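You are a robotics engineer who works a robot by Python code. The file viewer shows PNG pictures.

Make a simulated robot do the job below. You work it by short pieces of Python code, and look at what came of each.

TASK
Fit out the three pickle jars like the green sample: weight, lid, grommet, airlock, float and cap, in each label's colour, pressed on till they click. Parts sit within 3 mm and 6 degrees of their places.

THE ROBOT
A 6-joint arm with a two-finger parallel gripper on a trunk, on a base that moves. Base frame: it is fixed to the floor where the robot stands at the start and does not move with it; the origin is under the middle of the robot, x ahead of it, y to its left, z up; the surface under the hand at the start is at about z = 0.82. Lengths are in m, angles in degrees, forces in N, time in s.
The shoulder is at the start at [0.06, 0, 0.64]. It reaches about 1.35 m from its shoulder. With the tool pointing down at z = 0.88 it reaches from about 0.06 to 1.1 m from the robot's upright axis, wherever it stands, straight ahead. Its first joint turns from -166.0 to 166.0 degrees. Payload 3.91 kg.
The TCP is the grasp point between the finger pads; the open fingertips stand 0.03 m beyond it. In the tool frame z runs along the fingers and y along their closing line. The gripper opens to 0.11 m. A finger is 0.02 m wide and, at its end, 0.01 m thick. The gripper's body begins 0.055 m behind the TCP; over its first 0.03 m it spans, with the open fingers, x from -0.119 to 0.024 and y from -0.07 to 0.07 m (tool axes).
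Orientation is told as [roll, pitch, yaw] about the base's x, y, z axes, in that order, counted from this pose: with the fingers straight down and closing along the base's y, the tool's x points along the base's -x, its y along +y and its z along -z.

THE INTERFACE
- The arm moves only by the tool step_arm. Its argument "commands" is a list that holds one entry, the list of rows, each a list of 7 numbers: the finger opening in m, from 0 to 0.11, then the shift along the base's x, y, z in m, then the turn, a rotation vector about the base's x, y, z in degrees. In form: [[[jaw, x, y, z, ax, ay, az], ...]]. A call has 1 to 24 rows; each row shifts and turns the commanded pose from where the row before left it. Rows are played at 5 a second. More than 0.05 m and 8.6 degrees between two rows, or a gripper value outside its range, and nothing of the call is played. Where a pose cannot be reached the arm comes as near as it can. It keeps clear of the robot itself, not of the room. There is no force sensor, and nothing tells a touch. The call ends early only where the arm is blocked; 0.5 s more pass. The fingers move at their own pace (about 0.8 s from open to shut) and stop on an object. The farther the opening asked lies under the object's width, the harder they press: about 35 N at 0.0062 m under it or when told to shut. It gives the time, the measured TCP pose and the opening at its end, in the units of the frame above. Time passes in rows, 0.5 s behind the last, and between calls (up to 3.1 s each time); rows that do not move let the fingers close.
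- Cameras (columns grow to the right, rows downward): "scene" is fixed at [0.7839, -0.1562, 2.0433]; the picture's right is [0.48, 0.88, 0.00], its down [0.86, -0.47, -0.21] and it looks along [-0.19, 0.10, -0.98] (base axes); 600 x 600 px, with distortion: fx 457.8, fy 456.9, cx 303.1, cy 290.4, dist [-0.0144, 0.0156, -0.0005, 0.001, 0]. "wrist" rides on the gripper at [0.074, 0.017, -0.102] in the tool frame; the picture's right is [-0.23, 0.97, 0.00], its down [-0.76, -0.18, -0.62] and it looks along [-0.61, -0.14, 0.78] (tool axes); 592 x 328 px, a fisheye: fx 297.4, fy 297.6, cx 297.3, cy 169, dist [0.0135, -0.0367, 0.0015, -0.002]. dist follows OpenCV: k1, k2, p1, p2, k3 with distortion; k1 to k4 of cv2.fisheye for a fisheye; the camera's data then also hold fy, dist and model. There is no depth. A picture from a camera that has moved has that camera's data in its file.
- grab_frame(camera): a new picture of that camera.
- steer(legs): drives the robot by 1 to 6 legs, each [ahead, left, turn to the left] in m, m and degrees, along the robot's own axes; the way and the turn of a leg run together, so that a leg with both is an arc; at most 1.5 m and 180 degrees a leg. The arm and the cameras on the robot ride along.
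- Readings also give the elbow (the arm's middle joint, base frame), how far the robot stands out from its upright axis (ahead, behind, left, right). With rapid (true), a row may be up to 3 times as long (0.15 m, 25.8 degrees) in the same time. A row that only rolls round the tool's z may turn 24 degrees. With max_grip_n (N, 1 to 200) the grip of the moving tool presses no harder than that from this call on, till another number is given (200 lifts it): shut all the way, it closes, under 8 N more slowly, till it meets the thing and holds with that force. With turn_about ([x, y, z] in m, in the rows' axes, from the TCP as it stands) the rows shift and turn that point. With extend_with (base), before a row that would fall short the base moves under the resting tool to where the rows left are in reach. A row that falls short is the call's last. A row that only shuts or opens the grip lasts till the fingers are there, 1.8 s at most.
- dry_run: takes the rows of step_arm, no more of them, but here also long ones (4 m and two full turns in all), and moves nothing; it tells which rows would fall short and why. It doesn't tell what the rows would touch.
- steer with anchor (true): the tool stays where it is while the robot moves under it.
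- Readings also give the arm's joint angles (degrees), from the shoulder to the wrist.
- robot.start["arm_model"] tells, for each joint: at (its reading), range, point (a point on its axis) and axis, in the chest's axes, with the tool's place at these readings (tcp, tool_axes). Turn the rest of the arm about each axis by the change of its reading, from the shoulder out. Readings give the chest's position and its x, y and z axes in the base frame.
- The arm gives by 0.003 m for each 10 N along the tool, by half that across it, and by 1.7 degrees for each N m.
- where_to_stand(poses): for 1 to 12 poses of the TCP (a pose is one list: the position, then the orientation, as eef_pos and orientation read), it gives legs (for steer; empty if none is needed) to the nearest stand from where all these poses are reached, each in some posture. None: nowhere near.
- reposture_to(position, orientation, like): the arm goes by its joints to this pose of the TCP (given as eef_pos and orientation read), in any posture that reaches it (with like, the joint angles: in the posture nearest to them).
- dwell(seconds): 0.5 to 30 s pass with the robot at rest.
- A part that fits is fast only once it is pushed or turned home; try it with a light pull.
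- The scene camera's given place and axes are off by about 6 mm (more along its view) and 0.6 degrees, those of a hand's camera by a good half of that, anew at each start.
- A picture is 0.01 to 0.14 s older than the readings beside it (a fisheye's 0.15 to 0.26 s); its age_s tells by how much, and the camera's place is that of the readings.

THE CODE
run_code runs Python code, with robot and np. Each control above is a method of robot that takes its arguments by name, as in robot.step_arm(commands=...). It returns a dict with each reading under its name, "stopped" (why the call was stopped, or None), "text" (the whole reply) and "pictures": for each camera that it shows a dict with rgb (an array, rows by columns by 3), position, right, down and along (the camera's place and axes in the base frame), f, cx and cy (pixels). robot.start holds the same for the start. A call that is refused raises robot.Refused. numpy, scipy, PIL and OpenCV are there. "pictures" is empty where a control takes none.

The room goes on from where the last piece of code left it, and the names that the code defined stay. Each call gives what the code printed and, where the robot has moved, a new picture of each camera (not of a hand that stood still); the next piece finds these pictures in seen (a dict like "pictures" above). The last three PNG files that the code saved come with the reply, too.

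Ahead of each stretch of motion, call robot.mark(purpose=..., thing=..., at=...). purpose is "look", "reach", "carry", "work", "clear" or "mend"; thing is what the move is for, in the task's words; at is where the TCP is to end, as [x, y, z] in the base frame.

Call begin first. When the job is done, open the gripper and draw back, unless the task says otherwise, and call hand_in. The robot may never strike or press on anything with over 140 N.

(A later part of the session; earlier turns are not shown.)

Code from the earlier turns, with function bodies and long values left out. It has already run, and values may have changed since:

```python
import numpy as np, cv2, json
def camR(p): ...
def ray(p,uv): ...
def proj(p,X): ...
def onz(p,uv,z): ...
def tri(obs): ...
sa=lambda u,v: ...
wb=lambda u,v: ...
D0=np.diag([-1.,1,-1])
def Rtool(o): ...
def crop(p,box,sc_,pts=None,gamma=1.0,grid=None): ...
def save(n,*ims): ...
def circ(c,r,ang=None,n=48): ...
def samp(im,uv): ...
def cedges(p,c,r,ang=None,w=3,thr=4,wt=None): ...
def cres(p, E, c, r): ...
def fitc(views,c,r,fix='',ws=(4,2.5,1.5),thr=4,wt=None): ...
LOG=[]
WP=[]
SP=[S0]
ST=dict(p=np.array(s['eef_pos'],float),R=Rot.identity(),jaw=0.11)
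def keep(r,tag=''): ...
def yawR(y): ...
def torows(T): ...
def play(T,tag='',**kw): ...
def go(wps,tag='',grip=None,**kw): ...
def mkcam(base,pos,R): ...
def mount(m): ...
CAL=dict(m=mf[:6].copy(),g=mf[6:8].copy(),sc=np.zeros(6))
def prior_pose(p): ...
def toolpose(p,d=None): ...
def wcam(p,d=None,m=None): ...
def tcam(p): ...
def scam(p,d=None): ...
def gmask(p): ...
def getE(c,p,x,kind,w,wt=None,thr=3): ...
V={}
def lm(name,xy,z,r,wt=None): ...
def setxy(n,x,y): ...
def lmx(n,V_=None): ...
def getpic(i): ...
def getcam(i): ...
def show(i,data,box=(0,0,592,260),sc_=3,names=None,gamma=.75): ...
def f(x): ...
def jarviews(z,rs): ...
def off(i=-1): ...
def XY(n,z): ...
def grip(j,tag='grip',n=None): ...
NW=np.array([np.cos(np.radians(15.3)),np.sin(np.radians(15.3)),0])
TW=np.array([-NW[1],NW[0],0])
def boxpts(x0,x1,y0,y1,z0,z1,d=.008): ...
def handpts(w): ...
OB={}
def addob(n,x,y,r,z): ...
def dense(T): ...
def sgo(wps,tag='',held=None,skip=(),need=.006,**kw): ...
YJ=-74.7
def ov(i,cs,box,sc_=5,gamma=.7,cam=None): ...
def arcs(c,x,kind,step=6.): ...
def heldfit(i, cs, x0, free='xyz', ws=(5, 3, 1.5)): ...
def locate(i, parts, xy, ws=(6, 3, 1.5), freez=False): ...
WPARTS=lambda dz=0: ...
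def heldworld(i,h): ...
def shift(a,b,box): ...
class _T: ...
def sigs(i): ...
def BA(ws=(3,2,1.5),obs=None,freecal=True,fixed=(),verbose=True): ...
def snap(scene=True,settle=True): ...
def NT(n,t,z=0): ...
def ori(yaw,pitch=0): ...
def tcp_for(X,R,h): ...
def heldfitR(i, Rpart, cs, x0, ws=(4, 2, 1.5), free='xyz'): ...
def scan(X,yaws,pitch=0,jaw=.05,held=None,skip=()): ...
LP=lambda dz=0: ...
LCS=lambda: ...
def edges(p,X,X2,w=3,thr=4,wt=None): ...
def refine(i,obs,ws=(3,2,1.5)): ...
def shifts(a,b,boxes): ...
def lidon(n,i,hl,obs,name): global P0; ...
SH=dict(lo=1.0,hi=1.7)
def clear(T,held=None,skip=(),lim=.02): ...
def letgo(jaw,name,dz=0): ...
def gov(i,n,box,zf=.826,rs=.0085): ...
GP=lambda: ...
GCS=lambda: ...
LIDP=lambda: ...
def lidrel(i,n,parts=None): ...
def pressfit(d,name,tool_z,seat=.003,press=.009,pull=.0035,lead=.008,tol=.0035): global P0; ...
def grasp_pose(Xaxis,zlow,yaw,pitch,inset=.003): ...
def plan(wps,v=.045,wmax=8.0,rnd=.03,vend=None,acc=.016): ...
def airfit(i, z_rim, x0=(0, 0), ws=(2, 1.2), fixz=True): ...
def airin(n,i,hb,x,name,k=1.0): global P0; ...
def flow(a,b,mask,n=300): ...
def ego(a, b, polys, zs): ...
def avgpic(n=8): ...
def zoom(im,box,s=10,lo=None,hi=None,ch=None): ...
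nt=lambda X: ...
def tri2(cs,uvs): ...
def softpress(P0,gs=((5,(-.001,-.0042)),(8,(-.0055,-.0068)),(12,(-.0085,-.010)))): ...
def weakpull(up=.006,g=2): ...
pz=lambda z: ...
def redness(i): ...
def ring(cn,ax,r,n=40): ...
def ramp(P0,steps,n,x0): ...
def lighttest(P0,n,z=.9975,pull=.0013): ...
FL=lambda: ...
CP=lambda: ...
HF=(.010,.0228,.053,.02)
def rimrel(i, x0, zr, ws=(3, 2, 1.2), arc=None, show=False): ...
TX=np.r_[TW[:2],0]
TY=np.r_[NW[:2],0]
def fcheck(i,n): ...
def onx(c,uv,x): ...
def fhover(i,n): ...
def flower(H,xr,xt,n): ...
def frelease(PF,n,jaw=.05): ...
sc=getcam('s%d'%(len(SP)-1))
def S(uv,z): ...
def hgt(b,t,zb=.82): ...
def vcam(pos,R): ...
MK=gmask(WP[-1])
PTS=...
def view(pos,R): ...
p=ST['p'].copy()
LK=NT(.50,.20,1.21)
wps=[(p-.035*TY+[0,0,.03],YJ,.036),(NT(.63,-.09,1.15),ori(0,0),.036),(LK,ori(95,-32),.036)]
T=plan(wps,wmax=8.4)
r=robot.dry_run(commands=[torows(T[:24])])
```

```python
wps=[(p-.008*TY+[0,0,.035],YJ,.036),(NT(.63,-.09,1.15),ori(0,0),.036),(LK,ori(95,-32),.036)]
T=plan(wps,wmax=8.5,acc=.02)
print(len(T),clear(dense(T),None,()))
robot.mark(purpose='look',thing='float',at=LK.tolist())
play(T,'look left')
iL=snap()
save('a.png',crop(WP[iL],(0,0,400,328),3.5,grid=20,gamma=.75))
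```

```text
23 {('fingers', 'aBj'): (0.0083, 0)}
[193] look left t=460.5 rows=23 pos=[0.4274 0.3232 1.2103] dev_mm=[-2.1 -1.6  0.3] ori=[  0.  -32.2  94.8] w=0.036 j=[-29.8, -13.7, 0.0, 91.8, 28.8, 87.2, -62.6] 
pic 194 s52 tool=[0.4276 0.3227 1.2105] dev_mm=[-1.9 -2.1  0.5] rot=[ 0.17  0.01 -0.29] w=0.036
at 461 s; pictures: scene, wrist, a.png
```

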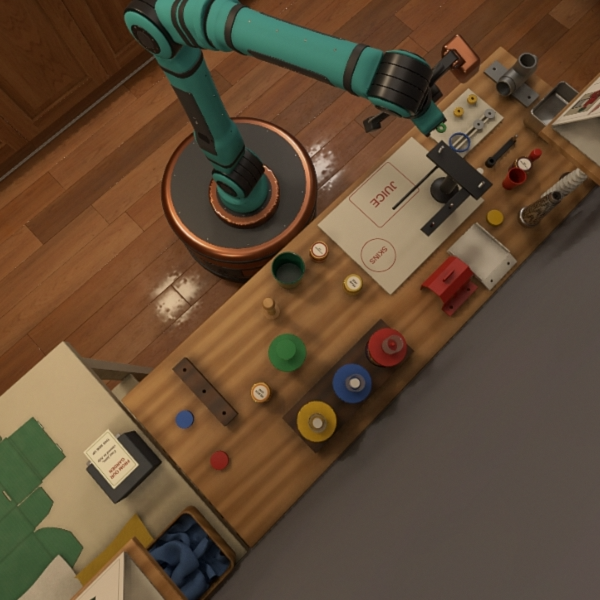

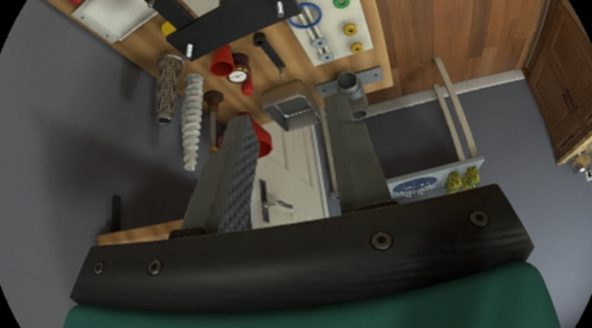

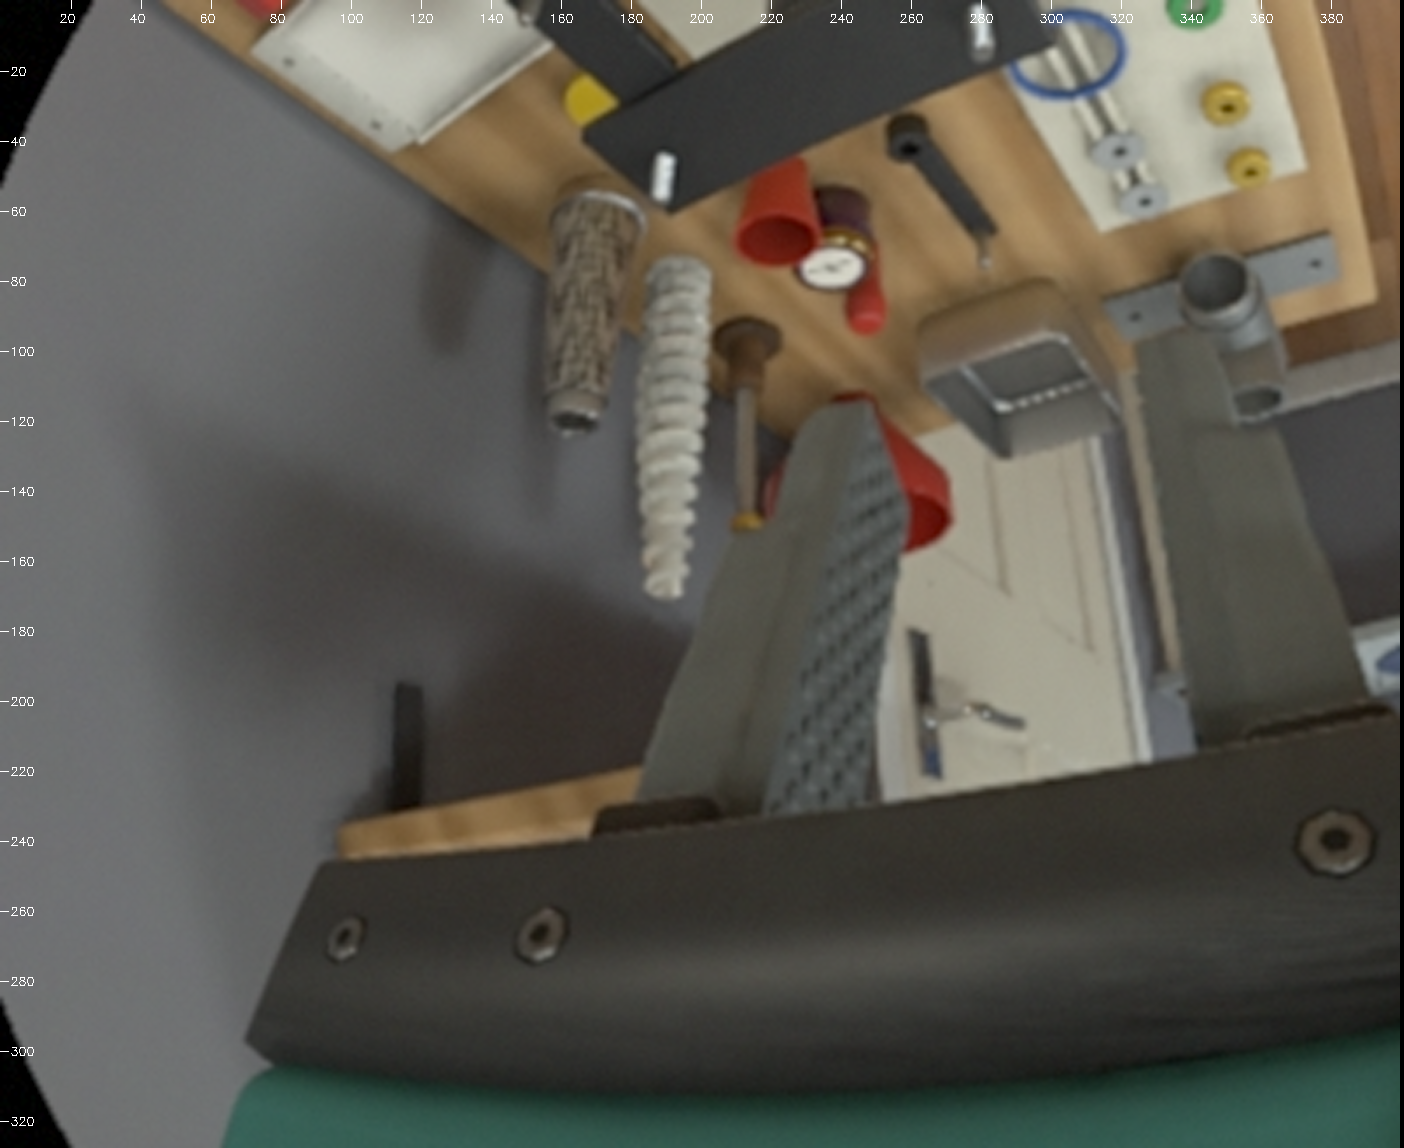

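```python
cL=getcam(iL)
def onn(c,uv,n):
    d=ray(c,np.array([uv],float))[0];s=(n-c['position']@NW)/(d@NW);return c['position']+s*d
def ont(c,uv,t):
    d=ray(c,np.array([uv],float))[0];s=(t-c['position']@TW)/(d@TW);return c['position']+s*d
for nm,uv in(('shelf lo',(96,236)),('shelf hi',(96,244.5)),('bracket bottom',(116,195)),('wall/table',(110,42)),('wall/table',(156,77))):print(nm,nt(onn(cL,uv,.897)))
t0=nt(onn(cL,(96,236),.897))[0,1]
print('edge',nt(ont(cL,(182,219),t0)))
for nm,a,b in(('stB',(190.5,60.5),(492,184)),('stC',(166,36.5),(476.5,199.5)),('pinB',(189,56),(483,182)),('pinA',(280,15.5),(442.5,146)),('hopper',(221.5,67.5),(516.5,175.5)),('jam',(237.5,76.5),(524,163.5)),('redh',(247,91),(537,152)),('sieve',(163.5,120),(556,195.5)),('auger',(189.5,167),(582,173)),('crank',(259.5,42),(491,160.5)),('crankpin',(281,74.5),(516,135)),('pinArm',(150,5),(451,204))):
    X,res=tri([(cL,np.array(a,float)),(sc,np.array(b,float))]);print(nm,nt(X)[0],res)
```

```text
shelf lo [[0.897  0.349  1.1843]]
shelf hi [[0.897  0.349  1.1981]]
bracket bottom [[0.897  0.3888 1.1072]]
wall/table [[0.897  0.3101 0.8044]]
wall/table [[0.897  0.4593 0.8108]]
edge [[0.6957 0.349  1.1837]]
stB [0.6853 0.3435 0.9566] [array([-0., -0.]), array([-0.,  0.])]
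stC [0.6853 0.287  0.9509] [array([-0.1, -0.1]), array([ 0. , -0.1])]
pinB [0.6664 0.3188 0.976 ] [array([0., 0.]), array([-0.,  0.])]
pinA [0.5308 0.3156 0.9828] [array([0.1, 0.1]), array([-0.1,  0.1])]
hopper [0.7142 0.4673 0.8711] [array([-0.1, -0.1]), array([ 0. , -0.1])]
jam [0.7054 0.5127 0.8681] [array([-0.2, -0.2]), array([ 0.1, -0.2])]
redh [0.7086 0.5573 0.878 ] [array([-0., -0.]), array([-0., -0.])]
sieve [0.8175 0.425  0.972 ] [array([-0.2, -0.2]), array([ 0.1, -0.2])]
auger [0.8111 0.4776 1.0419] [array([-6.3, -4.4]), array([ 2.2, -6.2])]
crank [0.6332 0.476  0.8367] [array([-0.4, -0.4]), array([ 0.1, -0.3])]
crankpin [0.6328 0.5744 0.854 ] [array([0., 0.]), array([-0. ,  0.1])]
pinArm [0.6494 0.2203 0.9729] [array([-0.3, -0.6]), array([ 0.2, -0.2])]
at 461 s; pictures: none, as the robot has not moved
```

```python
BOX={'shelf':(.682,.897,.346,1.0,1.180,1.40),'shelfbr':(.72,.897,.375,.40,1.165,1.19),'shelfbw':(.88,.897,.375,.40,1.10,1.19),
 'plate':(.511,.687,.284,.346,.94,.958),'pinA':(.525,.537,.309,.322,.95,.985),'pinB':(.660,.673,.309,.325,.95,.985),
 'arm':(.633,.666,.115,.30,.92,.98),'rod':(.54,.565,.13,.30,.88,.97),'post':(.578,.616,.30,.34,.82,.95),'foot':(.56,.635,.283,.358,.82,.835),
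 'crank':(.62,.646,.463,.58,.82,.856),'wtray':(.46,.58,.36,.60,.82,.86),'mtray':(.72,.87,.19,.315,.82,.85),'guard':(.73,.87,.05,.21,.82,.905),'wall':(.897,1.2,-2,2,0,2)}
CYL={'hopper':(.714,.467,.024,.872),'jam':(.7055,.512,.025,.87),'redh':(.7086,.557,.012,.88),'sieve':(.8175,.425,.027,.975),'auger':(.818,.485,.022,1.045)}
def armpts(q,R):
    M=R.as_matrix()@D0;W=q+M@[0,0,-.205];d=np.r_[W[:2]-[.06,0],0];d/=np.linalg.norm(d);s=np.cross([0,0,1],d);a=np.radians(np.arange(0,360,15))
    ringp=np.outer(np.cos(a),d)+np.outer(np.sin(a),[0,0,1.]);r2=np.outer(np.cos(a),s)+np.outer(np.sin(a),[0,0,1.])
    Hs=np.vstack([W+.05*ringp+k*s for k in(-.047,-.02,0,.02,.047)])
    F=np.vstack([W-k*d+[0,0,k*.3]+.045*r2 for k in np.arange(.04,.3,.02)])
    return {'housing':Hs,'fore':F}
def clear2(T,held=None,lim=.02,skip=()):
    worst={}
    for k,(q,R,j) in enumerate(T):
        M=R.as_matrix()@D0;H=handpts(max(j,held[3]) if held is not None else j);H.pop('wrist')
        H['neck']=np.vstack([circ((0,0,z),.045,n=24) for z in(-.135,-.16)])
        if held is not None:H['held']=np.vstack([circ((0,0,z),held[0],n=24) for z in np.linspace(held[1],held[2],4)])
        H={n:q+P@M.T for n,P in H.items()};H.update(armpts(q,R))
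        for hn,X in H.items():
            Y=np.c_[X@NW,X@TW,X[:,2]];ds={}
            for n,b in BOX.items():
                lo,hi=np.array(b[::2]),np.array(b[1::2]);e=np.maximum(lo-Y,Y-hi);ds[n]=np.where(e.max(1)>0,np.linalg.norm(np.maximum(e,0),axis=1),e.max(1)).min()
            for n,(a_,b_,r_,z) in CYL.items():
                a=np.hypot(Y[:,0]-a_,Y[:,1]-b_)-r_;b=Y[:,2]-z;ds[n]=np.where((a>0)&(b>0),np.hypot(a,b),np.maximum(a,b)).min()
            for n,d in ds.items():
                if n not in skip and d<lim and d<worst.get((hn,n),(9,))[0]:worst[(hn,n)]=(round(float(d),4),k)
    return worst
OB.pop('stand');SH.update(lo=1.18,hi=1.4)
print('float')
for y in(45,52,60,68,75,90,105,120,150):print(y,clear2([(NT(.633,.418,z),ori(y),.036) for z in(.8726,.89)],lim=.03))
print('cap')
for y in(-120,-105,-90,-75,-60,-45,-30,-15,0,15,30,45,60,90,105):print(y,clear2([(NT(.7515,.356,z),ori(y),.056) for z in(.851,.87,.89)],lim=.02))
```

```text
float
45 {('body', 'plate'): (0.0043, 0), ('body', 'post'): (0.0256, 0), ('cam', 'plate'): (0.0282, 0), ('fingers', 'crank'): (0.0084, 0), ('fingers', 'wtray'): (0.0255, 0)}
52 {('body', 'plate'): (0.0056, 0), ('body', 'pinB'): (0.0293, 0), ('cam', 'plate'): (0.0184, 0), ('fingers', 'crank'): (0.0099, 0), ('fingers', 'wtray'): (0.0223, 0)}
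60 {('body', 'plate'): (0.0082, 0), ('body', 'pinB'): (0.0294, 0), ('cam', 'plate'): (0.0084, 0), ('cam', 'post'): (0.0224, 0), ('fingers', 'crank'): (0.0136, 0), ('fingers', 'wtray'): (0.0192, 0)}
68 {('body', 'plate'): (0.0122, 0), ('cam', 'plate'): (0.0026, 0), ('cam', 'post'): (0.0125, 0), ('fingers', 'crank'): (0.0185, 0), ('fingers', 'wtray'): (0.0167, 0)}
75 {('body', 'plate'): (0.0165, 0), ('cam', 'plate'): (0.0026, 0), ('cam', 'post'): (0.0106, 0), ('fingers', 'crank'): (0.0228, 0), ('fingers', 'wtray'): (0.0152, 0)}
90 {('body', 'plate'): (0.0286, 0), ('cam', 'plate'): (0.0026, 0), ('cam', 'post'): (0.0106, 0), ('fingers', 'crank'): (0.03, 0), ('fingers', 'wtray'): (0.0137, 0)}
105 {('cam', 'plate'): (0.0026, 0), ('cam', 'arm'): (0.0243, 1), ('cam', 'post'): (0.0106, 0), ('fingers', 'wtray'): (0.015, 0)}
120 {('body', 'plate'): (0.0292, 0), ('cam', 'plate'): (0.0026, 0), ('cam', 'pinB'): (0.0062, 1), ('cam', 'arm'): (0.0204, 1), ('cam', 'post'): (0.0108, 0), ('fingers', 'wtray'): (0.0137, 0)}
150 {('body', 'plate'): (0.0085, 0), ('body', 'post'): (0.0145, 0), ('cam', 'plate'): (0.0026, 0), ('cam', 'pinB'): (0.002, 1), ('cam', 'arm'): (0.0278, 0), ('fingers', 'crank'): (0.0139, 0), ('fingers', 'wtray'): (0.019, 0)}
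cap
-120 {('bracket', 'plate'): (-0.0084, 0), ('bracket', 'pinB'): (-0.0041, 2), ('bracket', 'arm'): (-0.0132, 0), ('cam', 'sieve'): (-0.0212, 0), ('fingers', 'mtray'): (-0.0002, 0)}
-105 {('body', 'plate'): (0.0117, 0), ('bracket', 'plate'): (-0.0084, 0), ('bracket', 'pinB'): (0.0081, 0), ('bracket', 'arm'): (-0.0056, 2), ('cam', 'sieve'): (-0.0236, 0), ('fingers', 'mtray'): (0.0081, 0)}
-90 {('body', 'plate'): (-0.0026, 0), ('bracket', 'plate'): (0.0073, 2), ('bracket', 'arm'): (0.0194, 2), ('cam', 'sieve'): (-0.0161, 0), ('fingers', 'mtray'): (0.0187, 0)}
-75 {('body', 'plate'): (0.0023, 0), ('body', 'pinB'): (0.0164, 2), ('body', 'sieve'): (0.0145, 0), ('cam', 'sieve'): (0.0037, 0), ('fingers', 'plate'): (0.0165, 2)}
-60 {('body', 'plate'): (0.003, 1), ('body', 'sieve'): (0.0023, 2), ('fingers', 'plate'): (0.0172, 2)}
-45 {('body', 'plate'): (0.0004, 1), ('body', 'sieve'): (0.0025, 0), ('fingers', 'mtray'): (0.01, 0), ('fingers', 'sieve'): (0.0198, 0), ('fingers', 'plate'): (0.0179, 2)}
-30 {('body', 'plate'): (0.0007, 0), ('body', 'pinB'): (0.0164, 0), ('body', 'sieve'): (0.0066, 0), ('fingers', 'mtray'): (0.0001, 0)}
-15 {('body', 'plate'): (0.009, 0), ('body', 'sieve'): (0.0039, 2), ('fingers', 'mtray'): (-0.0055, 0), ('fingers', 'sieve'): (0.0195, 2)}
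0 {('body', 'sieve'): (-0.0001, 2), ('fingers', 'mtray'): (-0.0079, 0)}
15 {('body', 'sieve'): (0.0094, 2), ('bracket', 'sieve'): (0.0064, 0), ('cam', 'plate'): (0.0133, 0), ('fingers', 'mtray'): (-0.0071, 0)}
30 {('bracket', 'sieve'): (-0.0129, 0), ('cam', 'plate'): (-0.0064, 0), ('cam', 'pinB'): (0.0101, 2), ('fingers', 'mtray'): (-0.008, 0)}
45 {('bracket', 'sieve'): (-0.0232, 0), ('cam', 'plate'): (-0.0064, 0), ('cam', 'pinB'): (-0.0044, 0), ('cam', 'arm'): (0.0123, 2), ('fingers', 'mtray'): (-0.0056, 0)}
60 {('bracket', 'sieve'): (-0.0256, 2), ('bracket', 'auger'): (-0.001, 2), ('cam', 'plate'): (-0.0064, 0), ('cam', 'pinB'): (-0.0049, 0), ('cam', 'arm'): (0.0063, 0), ('fingers', 'mtray'): (-0.0002, 0)}
90 {('body', 'plate'): (-0.0006, 1), ('bracket', 'sieve'): (-0.017, 0), ('bracket', 'auger'): (0.0011, 2), ('cam', 'plate'): (0.0082, 0), ('fingers', 'mtray'): (0.0187, 0)}
105 {('body', 'plate'): (0.0024, 1), ('body', 'pinB'): (0.0167, 2), ('body', 'sieve'): (0.0125, 0), ('bracket', 'sieve'): (0.0027, 0), ('bracket', 'auger'): (0.0096, 2), ('fingers', 'plate'): (0.0165, 2)}
at 461 s; pictures: none, as the robot has not moved
```

```python
BOX['crank']=(.62,.646,.463,.56,.82,.84);BOX['crankpin']=(.626,.64,.56,.585,.82,.857)
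def tcpfor(R,tip):return tip-(yawR(R).as_matrix()@D0)@[0,0,.0293]
for y in(85,95,105.3):
    for pt in(6,10,14):
        R=ori(y,pt);q=tcpfor(R,NT(.633,.418,.8433))
        print(y,pt,clear2([(q+[0,0,z],R,.036) for z in(0,.02)],lim=.03,skip=('wtray',)))
print('float top est',[nt(S(uv,.8496))[0] for uv in((479.3,171),)], nt(S((494.5,216.5),.831)), nt(np.r_[.6269,.5441,.831]))
X,res=tri([(cL,np.array((168.5,28.5))),(sc,np.array((494.5,216.5)))]);print('cY',nt(X),res)
for nm,a,b in(('mtray lipA',(119.5,40),(509,251)),('mtray corner',(111,42.5),(516.5,261.5)),('hole',(107,35.5),(508,263))):
    X,res=tri([(cL,np.array(a,float)),(sc,np.array(b,float))]);print(nm,nt(X)[0],res)
save('a.png',crop(WP[iL],(60,0,240,130),7,grid=10,gamma=.75))
```

```text
85 6 {('cam', 'plate'): (0.0115, 0), ('cam', 'post'): (0.02, 0), ('fingers', 'crank'): (0.0279, 0)}
85 10 {('bracket', 'redh'): (0.0287, 0), ('cam', 'plate'): (0.0179, 0), ('cam', 'post'): (0.0276, 0), ('fingers', 'crank'): (0.0277, 0)}
85 14 {('bracket', 'jam'): (0.0263, 0), ('bracket', 'redh'): (0.0186, 0), ('cam', 'plate'): (0.026, 0), ('fingers', 'crank'): (0.0275, 0)}
95 6 {('cam', 'plate'): (0.0111, 0), ('cam', 'post'): (0.0198, 0)}
95 10 {('bracket', 'redh'): (0.0279, 0), ('cam', 'plate'): (0.0172, 0), ('cam', 'post'): (0.0263, 0)}
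95 14 {('bracket', 'jam'): (0.0284, 0), ('bracket', 'redh'): (0.0181, 0), ('cam', 'plate'): (0.0243, 0)}
105.3 6 {('cam', 'plate'): (0.0111, 0), ('cam', 'post'): (0.0194, 0)}
105.3 10 {('cam', 'plate'): (0.0171, 0), ('cam', 'post'): (0.0258, 0)}
105.3 14 {('cam', 'plate'): (0.0237, 0), ('fingers', 'hopper'): (0.0292, 0)}
float top est [array([0.6323, 0.4177, 0.8496])] [[0.7515 0.3557 0.831 ]] [[0.7483 0.3594 0.831 ]]
cY [[0.7511 0.3474 0.8407]] [array([0.6, 1. ]), array([-0.6,  0.6])]
mtray lipA [0.844  0.303  0.8397] [array([-0.1, -0.1]), array([ 0.1, -0.1])]
mtray corner [0.8801 0.3045 0.8213] [array([0., 0.]), array([-0.,  0.])]
hole [0.8659 0.2823 0.8265] [array([-0.1, -0.2]), array([ 0.1, -0.1])]
at 461 s; pictures: a.png
```

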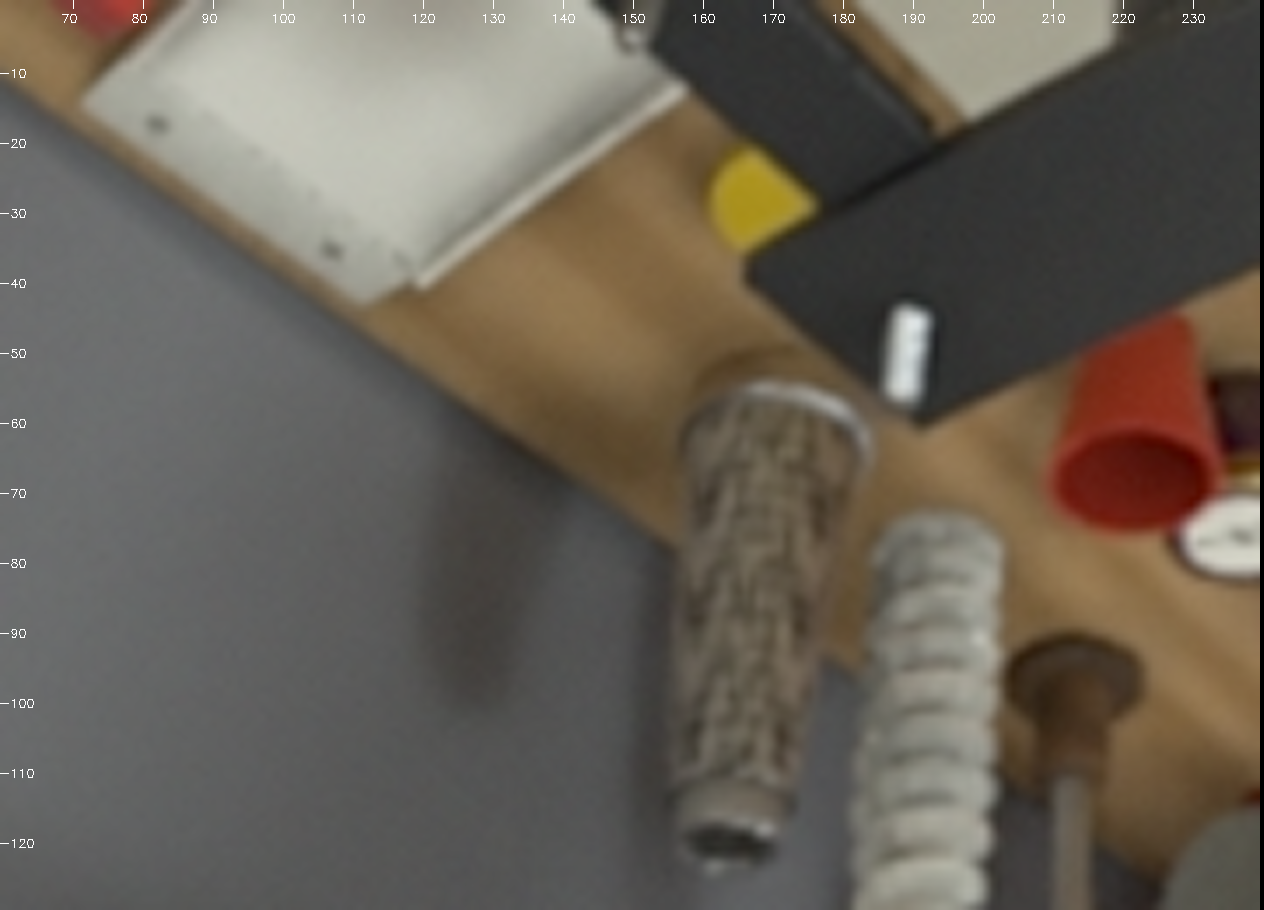

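```python
RL=ori(105.3,6)
OFF=np.array([.0022,.0018,0])
G3=tcpfor(RL,NT(.6323,.418,.8433))+OFF
H3=G3+[0,0,.028]-.004*TY
wps=[(NT(.55,.405,1.09),ori(105.3,2),.04),(NT(.592,.424,.955),RL,.04),(H3,RL,.04)]
T=plan(wps,vend=.005)
print(len(T),clear2(dense(T),None,.03))
r=robot.dry_run(commands=[torows(T[:24])]);print(r['text'][:200])
```

```text
13 {('housing', 'shelf'): (0.0183, 20), ('fingers', 'wtray'): (0.0218, 24)}
every row is in reach
at 461 s; pictures: scene, wrist
```

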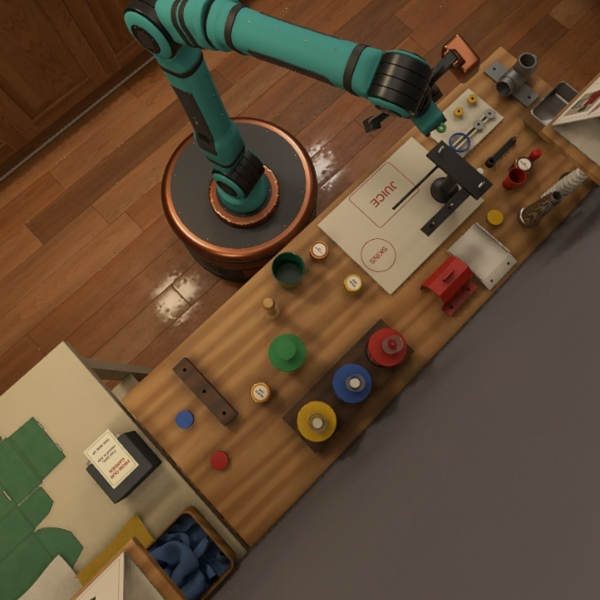

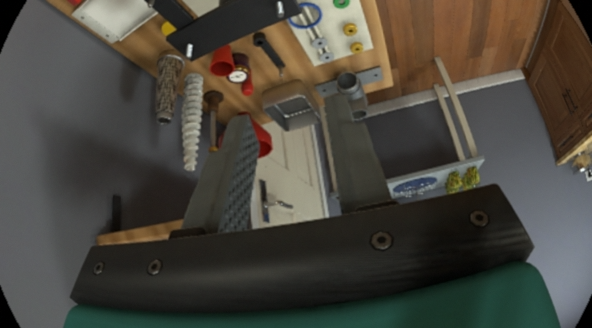

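```python
wps=[(NT(.55,.405,1.09),ori(105.3,2),.04),(NT(.588,.424,.942),RL,.04),(H3,RL,.04)]
T=plan(wps,vend=.005,v=.04)
print(len(T),clear2(dense(T),None,.03))
robot.mark(purpose='reach',thing='float',at=G3.tolist())
play(T,'reach f3')
i=snap()
x,Es,q=locate(i,FL(),NT(.6323,.418,0)[:2],ws=(8,4,2,1.5));print(x,nt(x),q,len(Es[0]))
save('a.png',crop(WP[i],(180,0,420,220),5,pts=Es,grid=20,gamma=.75))
```

```text
14 {('housing', 'shelf'): (0.0239, 22), ('fingers', 'wtray'): (0.0209, 25)}
[194] reach f3 t=464.2 rows=14 pos=[0.4934 0.5709 0.8999] dev_mm=[-3.7 -2.8 -0.5] ori=[  0.    5.9 105.2] w=0.0398 j=[-54.2, 13.7, 0.0, 91.3, -4.7, 78.5, -49.8] 
pic 195 s53 tool=[0.4928 0.5716 0.9   ] dev_mm=[-4.3 -2.1 -0.4] rot=[ 0.07  0.04 -0.18] w=0.0398
[0.4975 0.5709 0.    ] [[0.6305 0.4194 0.    ]] 0.13 59
at 465 s; pictures: scene, wrist, a.png
```

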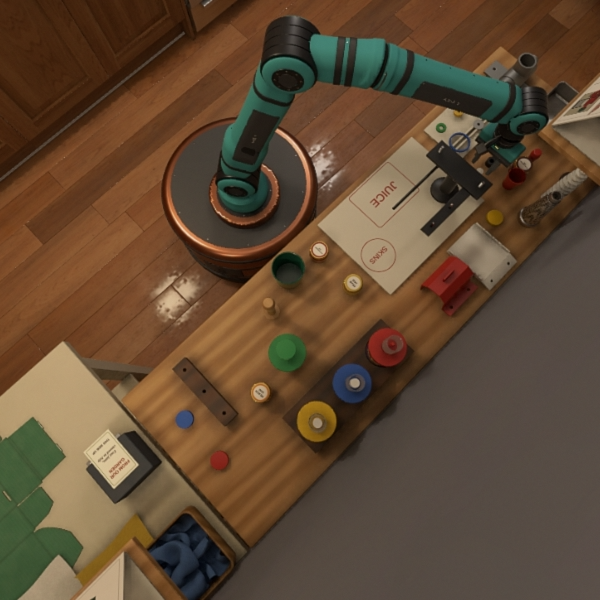

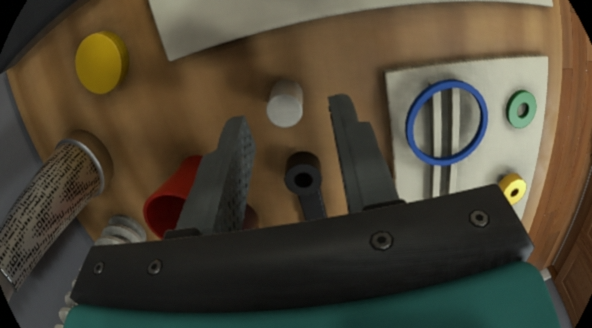

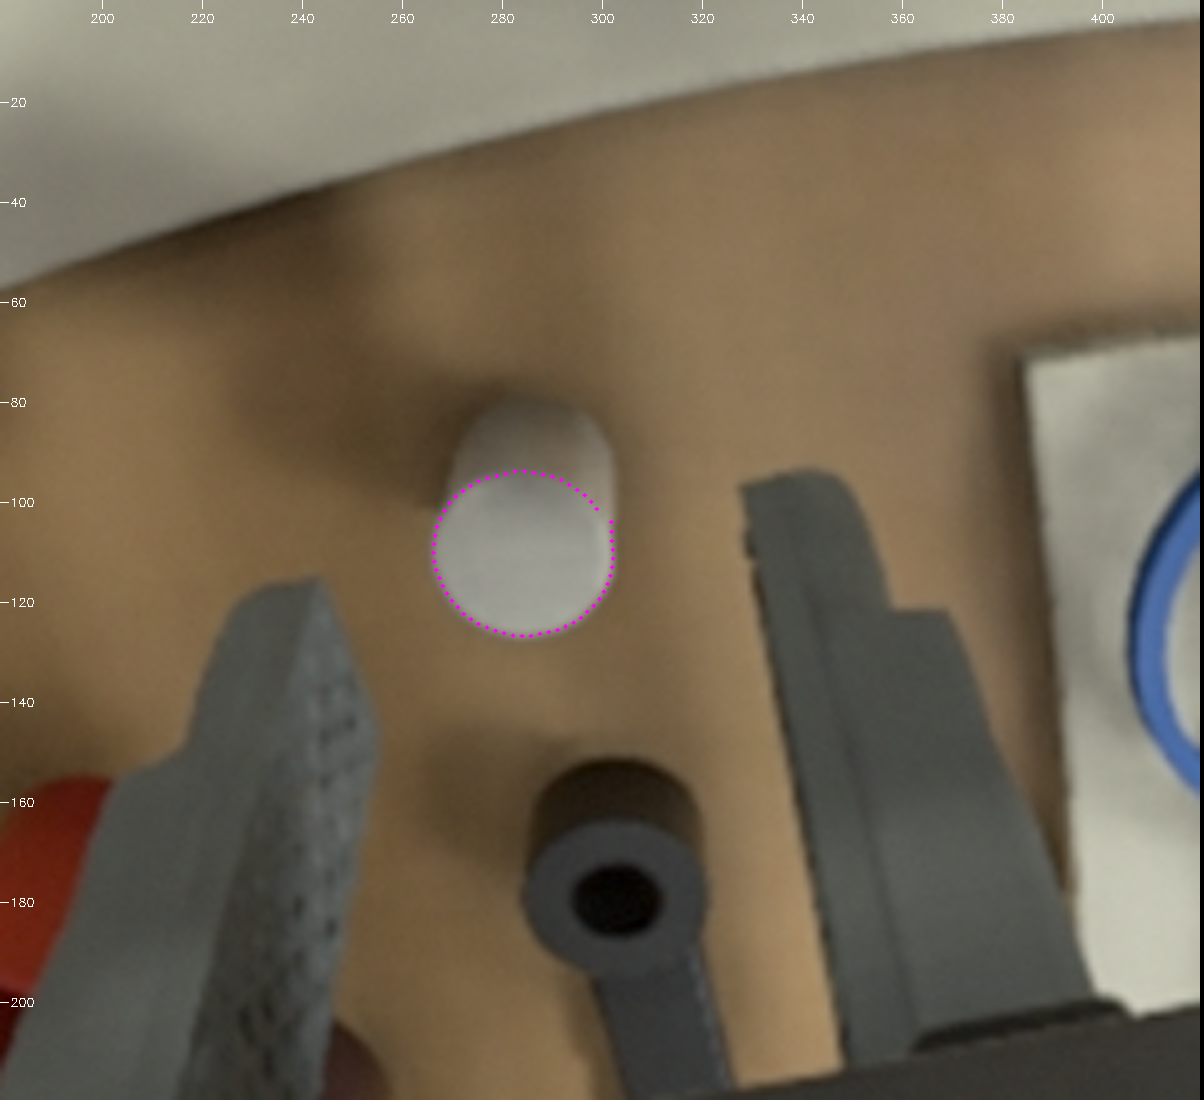

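```python
i3=i
print(locate(i3,FL(),x[:2],ws=(2,1.5),freez=True)[::2])
xc,Ec,q=locate(i3,CP(),(.629,.543),ws=(8,4,2,1.5));print('cY',xc,nt(xc),q,len(Ec[0]))
print(locate(i3,CP(),xc[:2],ws=(2,1.5),freez=True)[::2])
c3=getcam(i3)
pts=[Ec[0]]+[proj(c3,circ(NT(.8175,.425,z),r_,n=40)) for z,r_ in((.825,.03),(.90,.024),(.94,.02))]
save('a.png',crop(WP[i3],(0,0,200,300),4.5,pts=pts,grid=20,gamma=.75))
G3=tcpfor(RL,np.r_[x[:2],.8430])+[.0038,.0022,.0003]
print(clear2([(G3-[.0038,.0022,0],RL,.036)],lim=.02,skip=('wtray',)))
play([(G3+[0,0,dz]+(H3-G3)*[1,1,0]*f_,RL,.036) for dz,f_ in((.02,.4),(.010,0),(.003,0),(0,0))],'down f3')
i=snap()
def wfit(i,cs,X0,ws=(3,2,1.5)):
    # vertical circles in the world; returns centre relative to the tool, in tool axes
    x,Es,q=locate(i,cs,X0,ws=ws);t,R=toolpose(WP[i]);X=np.r_[x[:2],cs[0][0]];return X,R.T@(X-t),Es,q
X,rel,Es,q=wfit(i,FL(),x[:2],(4,2,1.5));print(X,rel,q)
```

```text
(array([ 0.4975,  0.571 , -0.0003]), 0.12)
cY [0.6302 0.5412 0.    ] [[0.7507 0.3557 0.    ]] 0.25 60
(array([0.6291, 0.5409, 0.0014]), 0.12)
{('cam', 'plate'): (0.0111, 0), ('cam', 'post'): (0.0197, 0)}
[195] down f3 t=465.9 rows=4 pos=[0.4984 0.5733 0.8719] dev_mm=[-2.1 -2.8 -0.5] ori=[  0.    5.9 105.2] w=0.0353 j=[-54.0, 14.7, 0.0, 93.0, -4.8, 75.9, -49.8] 
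pic 196 s54 tool=[0.4974 0.5739 0.8718] dev_mm=[-3.  -2.2 -0.6] rot=[ 0.07  0.06 -0.11] w=0.0353
[0.4974 0.5714 0.8496] [0.0001 0.0006 0.0223] 0.25
at 466 s; pictures: scene, wrist, a.png
```

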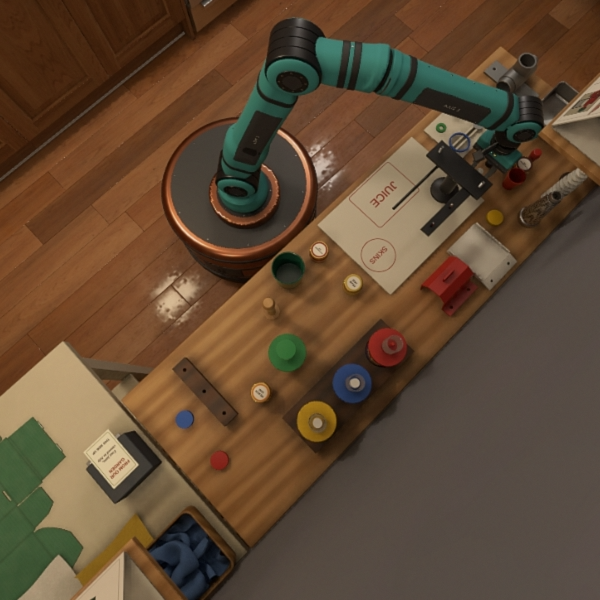

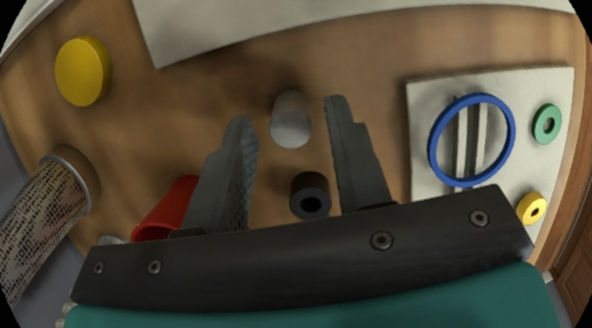

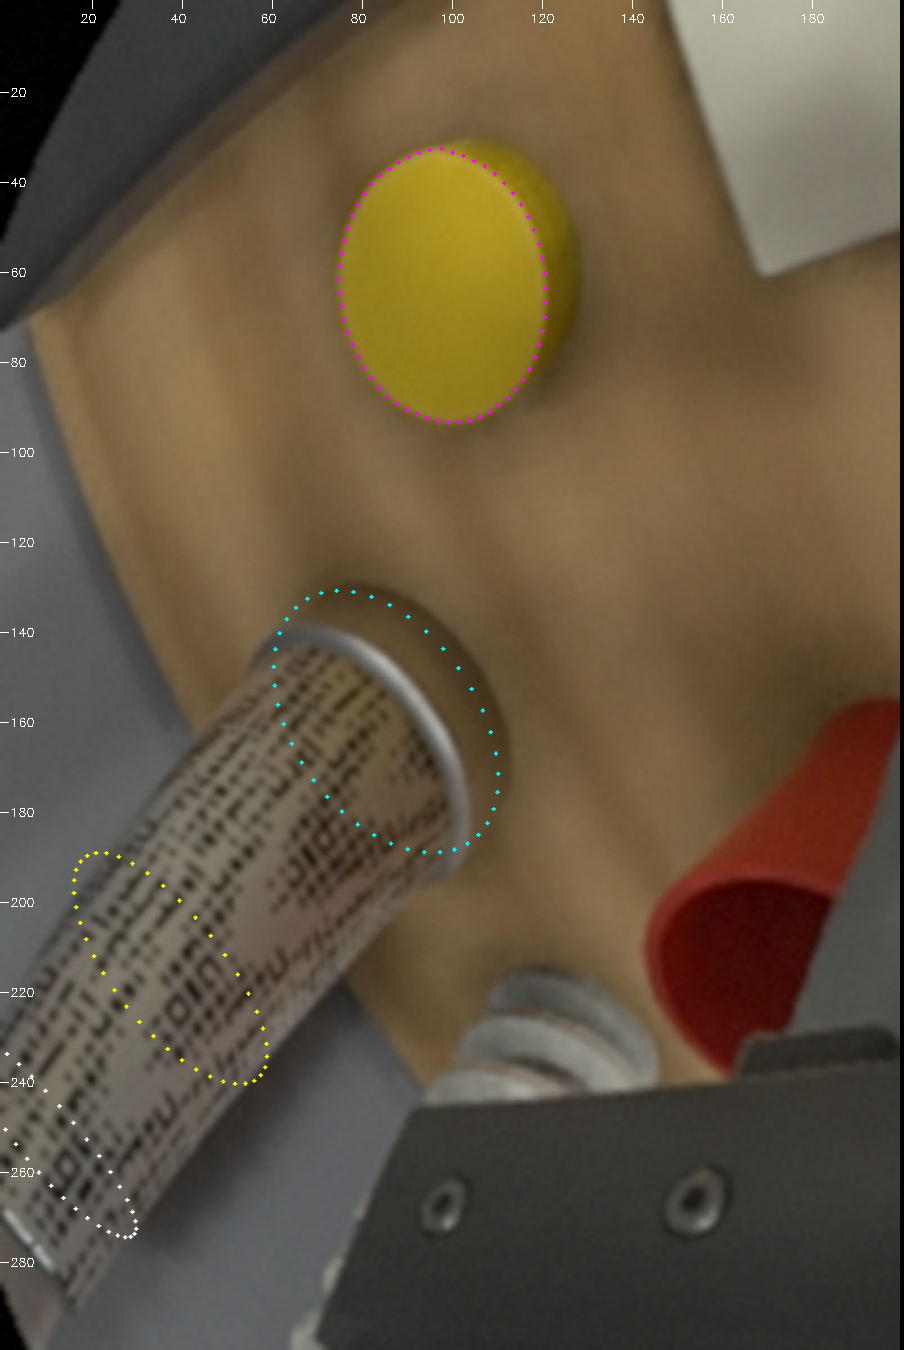

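```python
ML=RL.as_matrix()@D0
G3b=G3+ML@[0,.0005,0]
play([(G3b,RL,.026),(G3b,RL,0.)],'grip f3',max_grip_n=6)
i0=snap(scene=False)
H=np.r_[(np.r_[XY('LR',0)[:2],0]-ML@[0,0,.0223])[:2]+[.0028,.0014],1.092]
wps=[(G3b+[0,0,.032]-.004*TY,RL,0),(NT(.586,.424,.945),RL,0),(NT(.565,.415,1.09),RL,0),(NT(.64,.15,1.125),RL,0),(H+[0,0,.028]+.03*TX-.01*TY,RL,0),(H,RL,0)]
T=plan(wps,vend=.004,acc=.012)
print(len(T),clear2(dense(T),HF,.025),clear(dense(T),HF,()),LOG[-1]['w'])
```

```text
[196] grip f3 t=467.9 rows=2 pos=[0.4965 0.5743 0.8719] dev_mm=[-3.5 -1.6 -0.5] ori=[  0.3   6.  105.2] w=0.0197 j=[-54.1, 14.8, 0.0, 92.9, -4.7, 76.2, -49.8] 
pic 197 s54 tool=[0.497  0.574  0.8723] dev_mm=[-2.9 -1.9 -0.1] rot=[-0.09  0.27 -0.14] w=0.0197
23 {('cam', 'plate'): (0.0169, 0), ('fingers', 'wtray'): (0.0241, 0), ('held', 'wtray'): (0.0222, 5), ('housing', 'shelf'): (0.0236, 4), ('body', 'shelf'): (0.0237, 18), ('bracket', 'shelf'): (0.0234, 22)} {('held', 'aRj'): (0.0082, 45), ('hand', 'shelfL'): (-0.0164, 24)} 0.0197
at 468 s; pictures: scene, wrist
```

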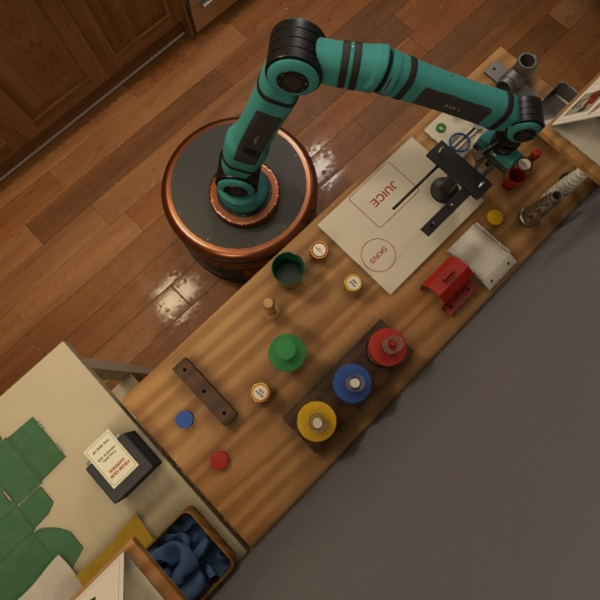

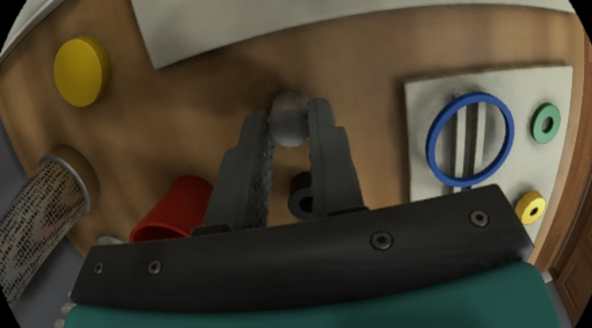

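```python
wps[3]=(NT(.615,.15,1.125),RL,0)
T=plan(wps,vend=.004,acc=.012)
print(len(T),clear2(dense(T),HF,.03))
robot.mark(purpose='carry',thing='float',at=H.tolist())
play(T,'carry f3')
i=snap()
def leanmeas(i,n,ztop=.0223,arc=None):
    X,rel,q=lidrel(i,n,LIDP()[:3]);t,R=toolpose(WP[i]);zr=X[2]+(.019+V['zar']-V['za0'])
    arc=180+np.arange(-100,101,5.) if arc is None else arc
    xr,Er,q2=locate(i,[(zr,V['rari'],arc,None),(zr,V['rar'],arc,None)],X[:2],ws=(2,1.2,1.2))
    F0=t+R@[0,0,ztop]
    xt,Et,q3=locate(i,[(F0[2],V['rf'],np.arange(-50,51,5.),None)],F0[:2],ws=(2.5,1.5))
    xb,Eb,q4=locate(i,[(F0[2]-.0297,V['rf'],180+np.arange(-70,71,7.),None)],F0[:2],ws=(2.5,1.5))
    print('lid',X,q,'rim',xr[:2],round(zr,4),q2,'ftop',xt[:2],q3,'fbot',xb[:2],q4,'F0',F0,'tip above rim',round((t+R@[-.01,0,.0293])[2]-zr,4))
    save('a.png',crop(WP[i],(245,30,335,155),8,pts=Er+Et+Eb,grid=10,gamma=.9))
    return np.r_[xr[:2],zr],np.r_[xt[:2],F0[2]],np.r_[xb[:2],F0[2]-.0297],t
m=leanmeas(i,'R')
```

```text
23 {('cam', 'plate'): (0.017, 0), ('cam', 'post'): (0.0257, 0), ('fingers', 'wtray'): (0.0241, 0), ('housing', 'shelf'): (0.0236, 4), ('held', 'wtray'): (0.0223, 5)}
[197] carry f3 t=473.5 rows=23 pos=[0.7934 0.0701 1.0917] dev_mm=[-2.7 -1.6 -0.3] ori=[  0.2   6.  105.2] w=0.0197 j=[-7.1, 14.0, 0.0, 70.9, -6.0, 94.2, -98.5] 
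pic 198 s55 tool=[0.7932 0.0698 1.0919] dev_mm=[-2.9 -1.9 -0.1] rot=[-0.06  0.19 -0.14] w=0.0197
lid [0.792  0.0676 0.9457] 0.24 rim [0.7925 0.068 ] 1.0279 0.34 ftop [0.7939 0.0663] 0.12 fbot [0.7939 0.0663] 0.03 F0 [0.7937 0.0675 1.0697] tip above rim 0.0338
at 474 s; pictures: scene, wrist, a.png
```

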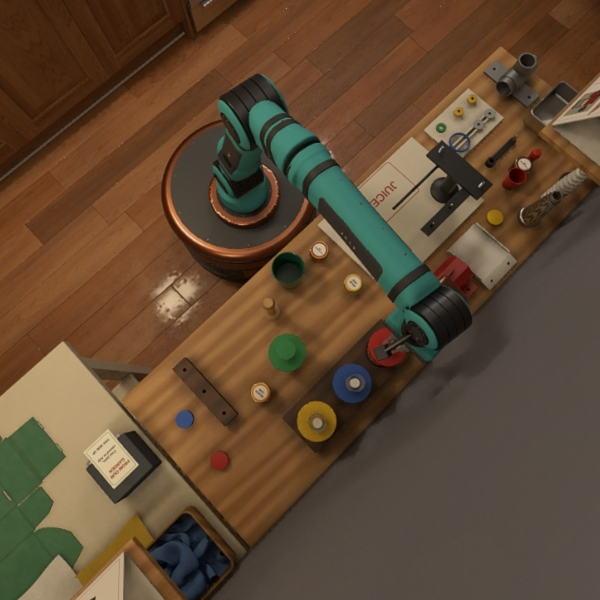

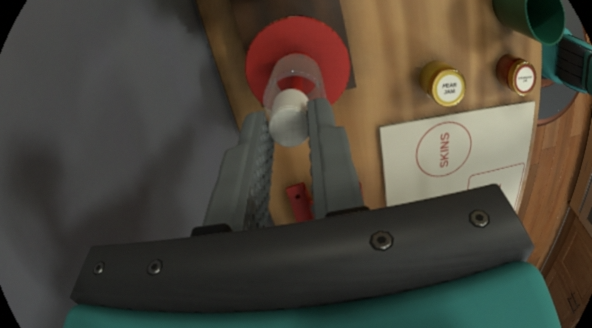

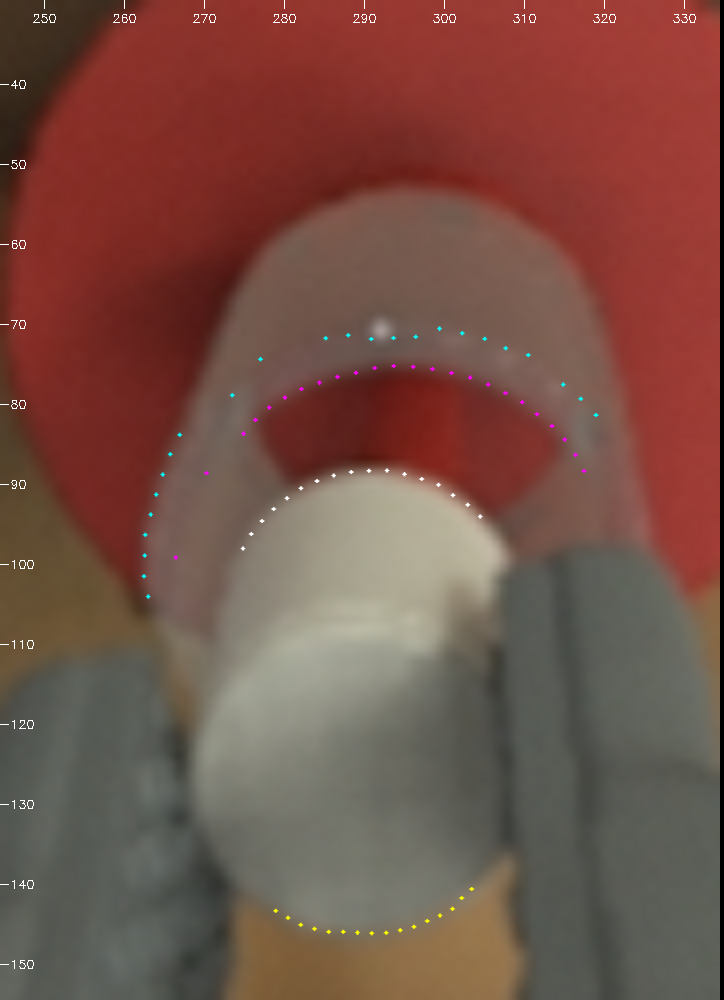

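```python
PF=H+np.r_[(m[0]-m[1])[:2],-.0325]
robot.mark(purpose='carry',thing='float',at=PF.tolist())
play([(PF+[0,0,dz],RL,0.) for dz in(.028,.020,.011,.005,.0015,0)],'lower f3')
i=snap(scene=False)
m2=leanmeas(i,'R',arc=180+np.arange(-60,61,4.))
print((m2[0]-m2[1])[:2])
```

```text
[198] lower f3 t=475.5 rows=6 pos=[0.7918 0.0715 1.06  ] dev_mm=[-2.9 -1.9  0.5] ori=[  0.2   6.  105.2] w=0.0197 j=[-7.2, 13.3, 0.0, 75.1, -6.0, 90.6, -98.1] 
pic 199 s55 tool=[0.7918 0.0715 1.0597] dev_mm=[-2.9 -2.   0.2] rot=[-0.07  0.17 -0.12] w=0.0197
lid [0.7927 0.068  0.9453] 0.29 rim [0.7929 0.0683] 1.0275 0.18 ftop [0.7923 0.0677] 0.18 fbot [0.7927 0.0682] 0.21 F0 [0.7923 0.0692 1.0375] tip above rim 0.002
[0.0006 0.0005]
at 476 s; pictures: scene, wrist, a.png
```

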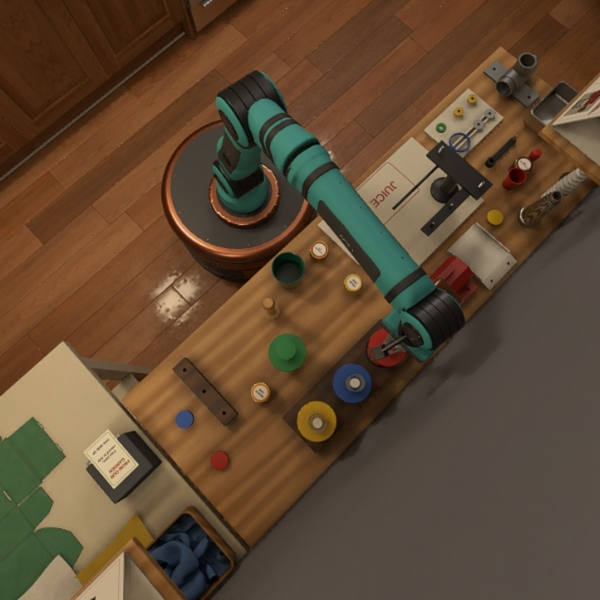

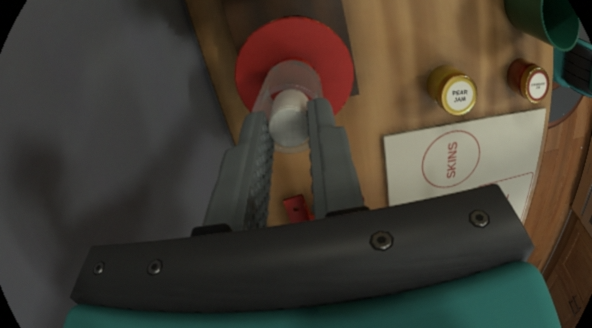

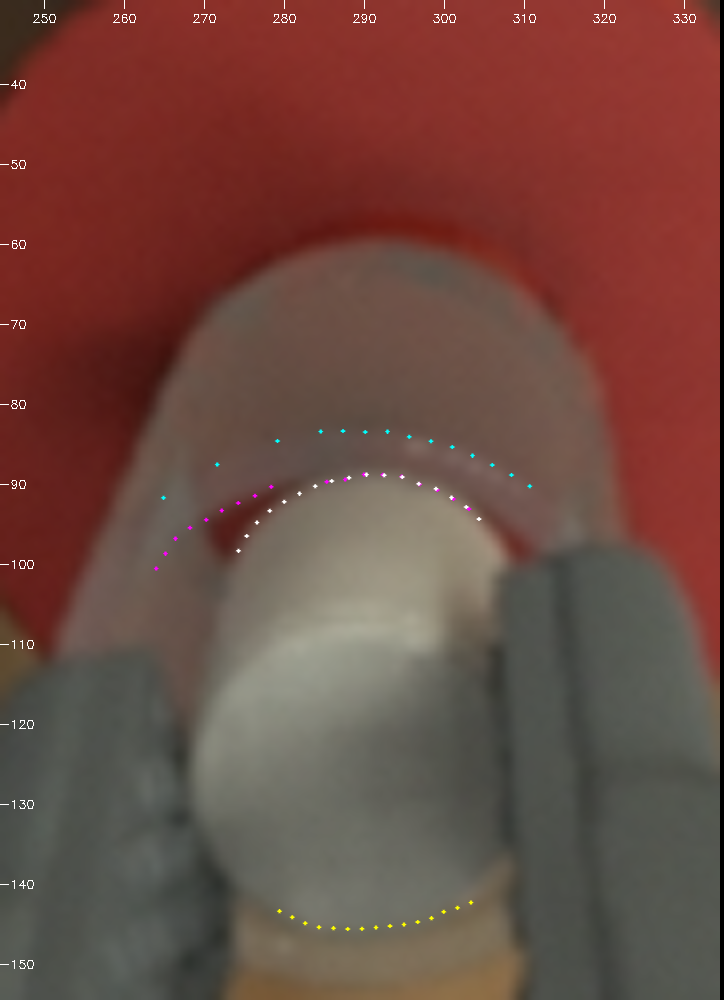

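```python
PF=PF+[.0004,.0003,-.001]
play([(PF,RL,0.)],'trim')
robot.mark(purpose='clear',thing='float',at=PF.tolist())
play([(PF,RL,.036)],'release f3')
i=snap()
X,rel,q=lidrel(i,'R',LIDP()[:3]);zr=X[2]+(.019+V['zar']-V['za0'])
xr,Er,q2=locate(i,[(zr,V['rari'],180+np.arange(-60,61,4.),None),(zr,V['rar'],np.arange(-60,61,4.),None)],X[:2],ws=(2,1.2,1.2));print(X,xr,q2)
c=getcam(i)
pts=[proj(c,circ(np.r_[xr[:2],zr-.014],.01,n=40)),proj(c,circ(np.r_[xr[:2],zr-.044],.01,n=40)),proj(c,circ(np.r_[xr[:2],zr],V['rar'],n=40))]
save('a.png',crop(WP[i],(235,40,345,160),7,grid=10,gamma=.9),crop(WP[i],(235,40,345,160),7,pts=pts,grid=10,gamma=.9))
```

```text
[199] trim t=476.3 rows=1 pos=[0.792  0.0716 1.0599] dev_mm=[-3.1 -2.1  1.4] ori=[  0.2   6.  105.2] w=0.0197 j=[-7.2, 13.3, 0.0, 75.1, -6.0, 90.6, -98.0] 
[199] release f3 t=476.9 rows=1 pos=[0.7925 0.0719 1.0576] dev_mm=[-2.6 -1.8 -0.9] ori=[  0.3   6.1 105.2] w=0.0358 j=[-7.3, 13.5, 0.0, 74.9, -6.0, 90.8, -98.0] 
pic 200 s56 tool=[0.7925 0.0724 1.0588] dev_mm=[-2.5 -1.3  0.3] rot=[-0.11  0.29 -0.15] w=0.0358
[0.7922 0.0683 0.946 ] [0.7925 0.0686 0.    ] 0.49
at 477 s; pictures: scene, wrist, a.png
```

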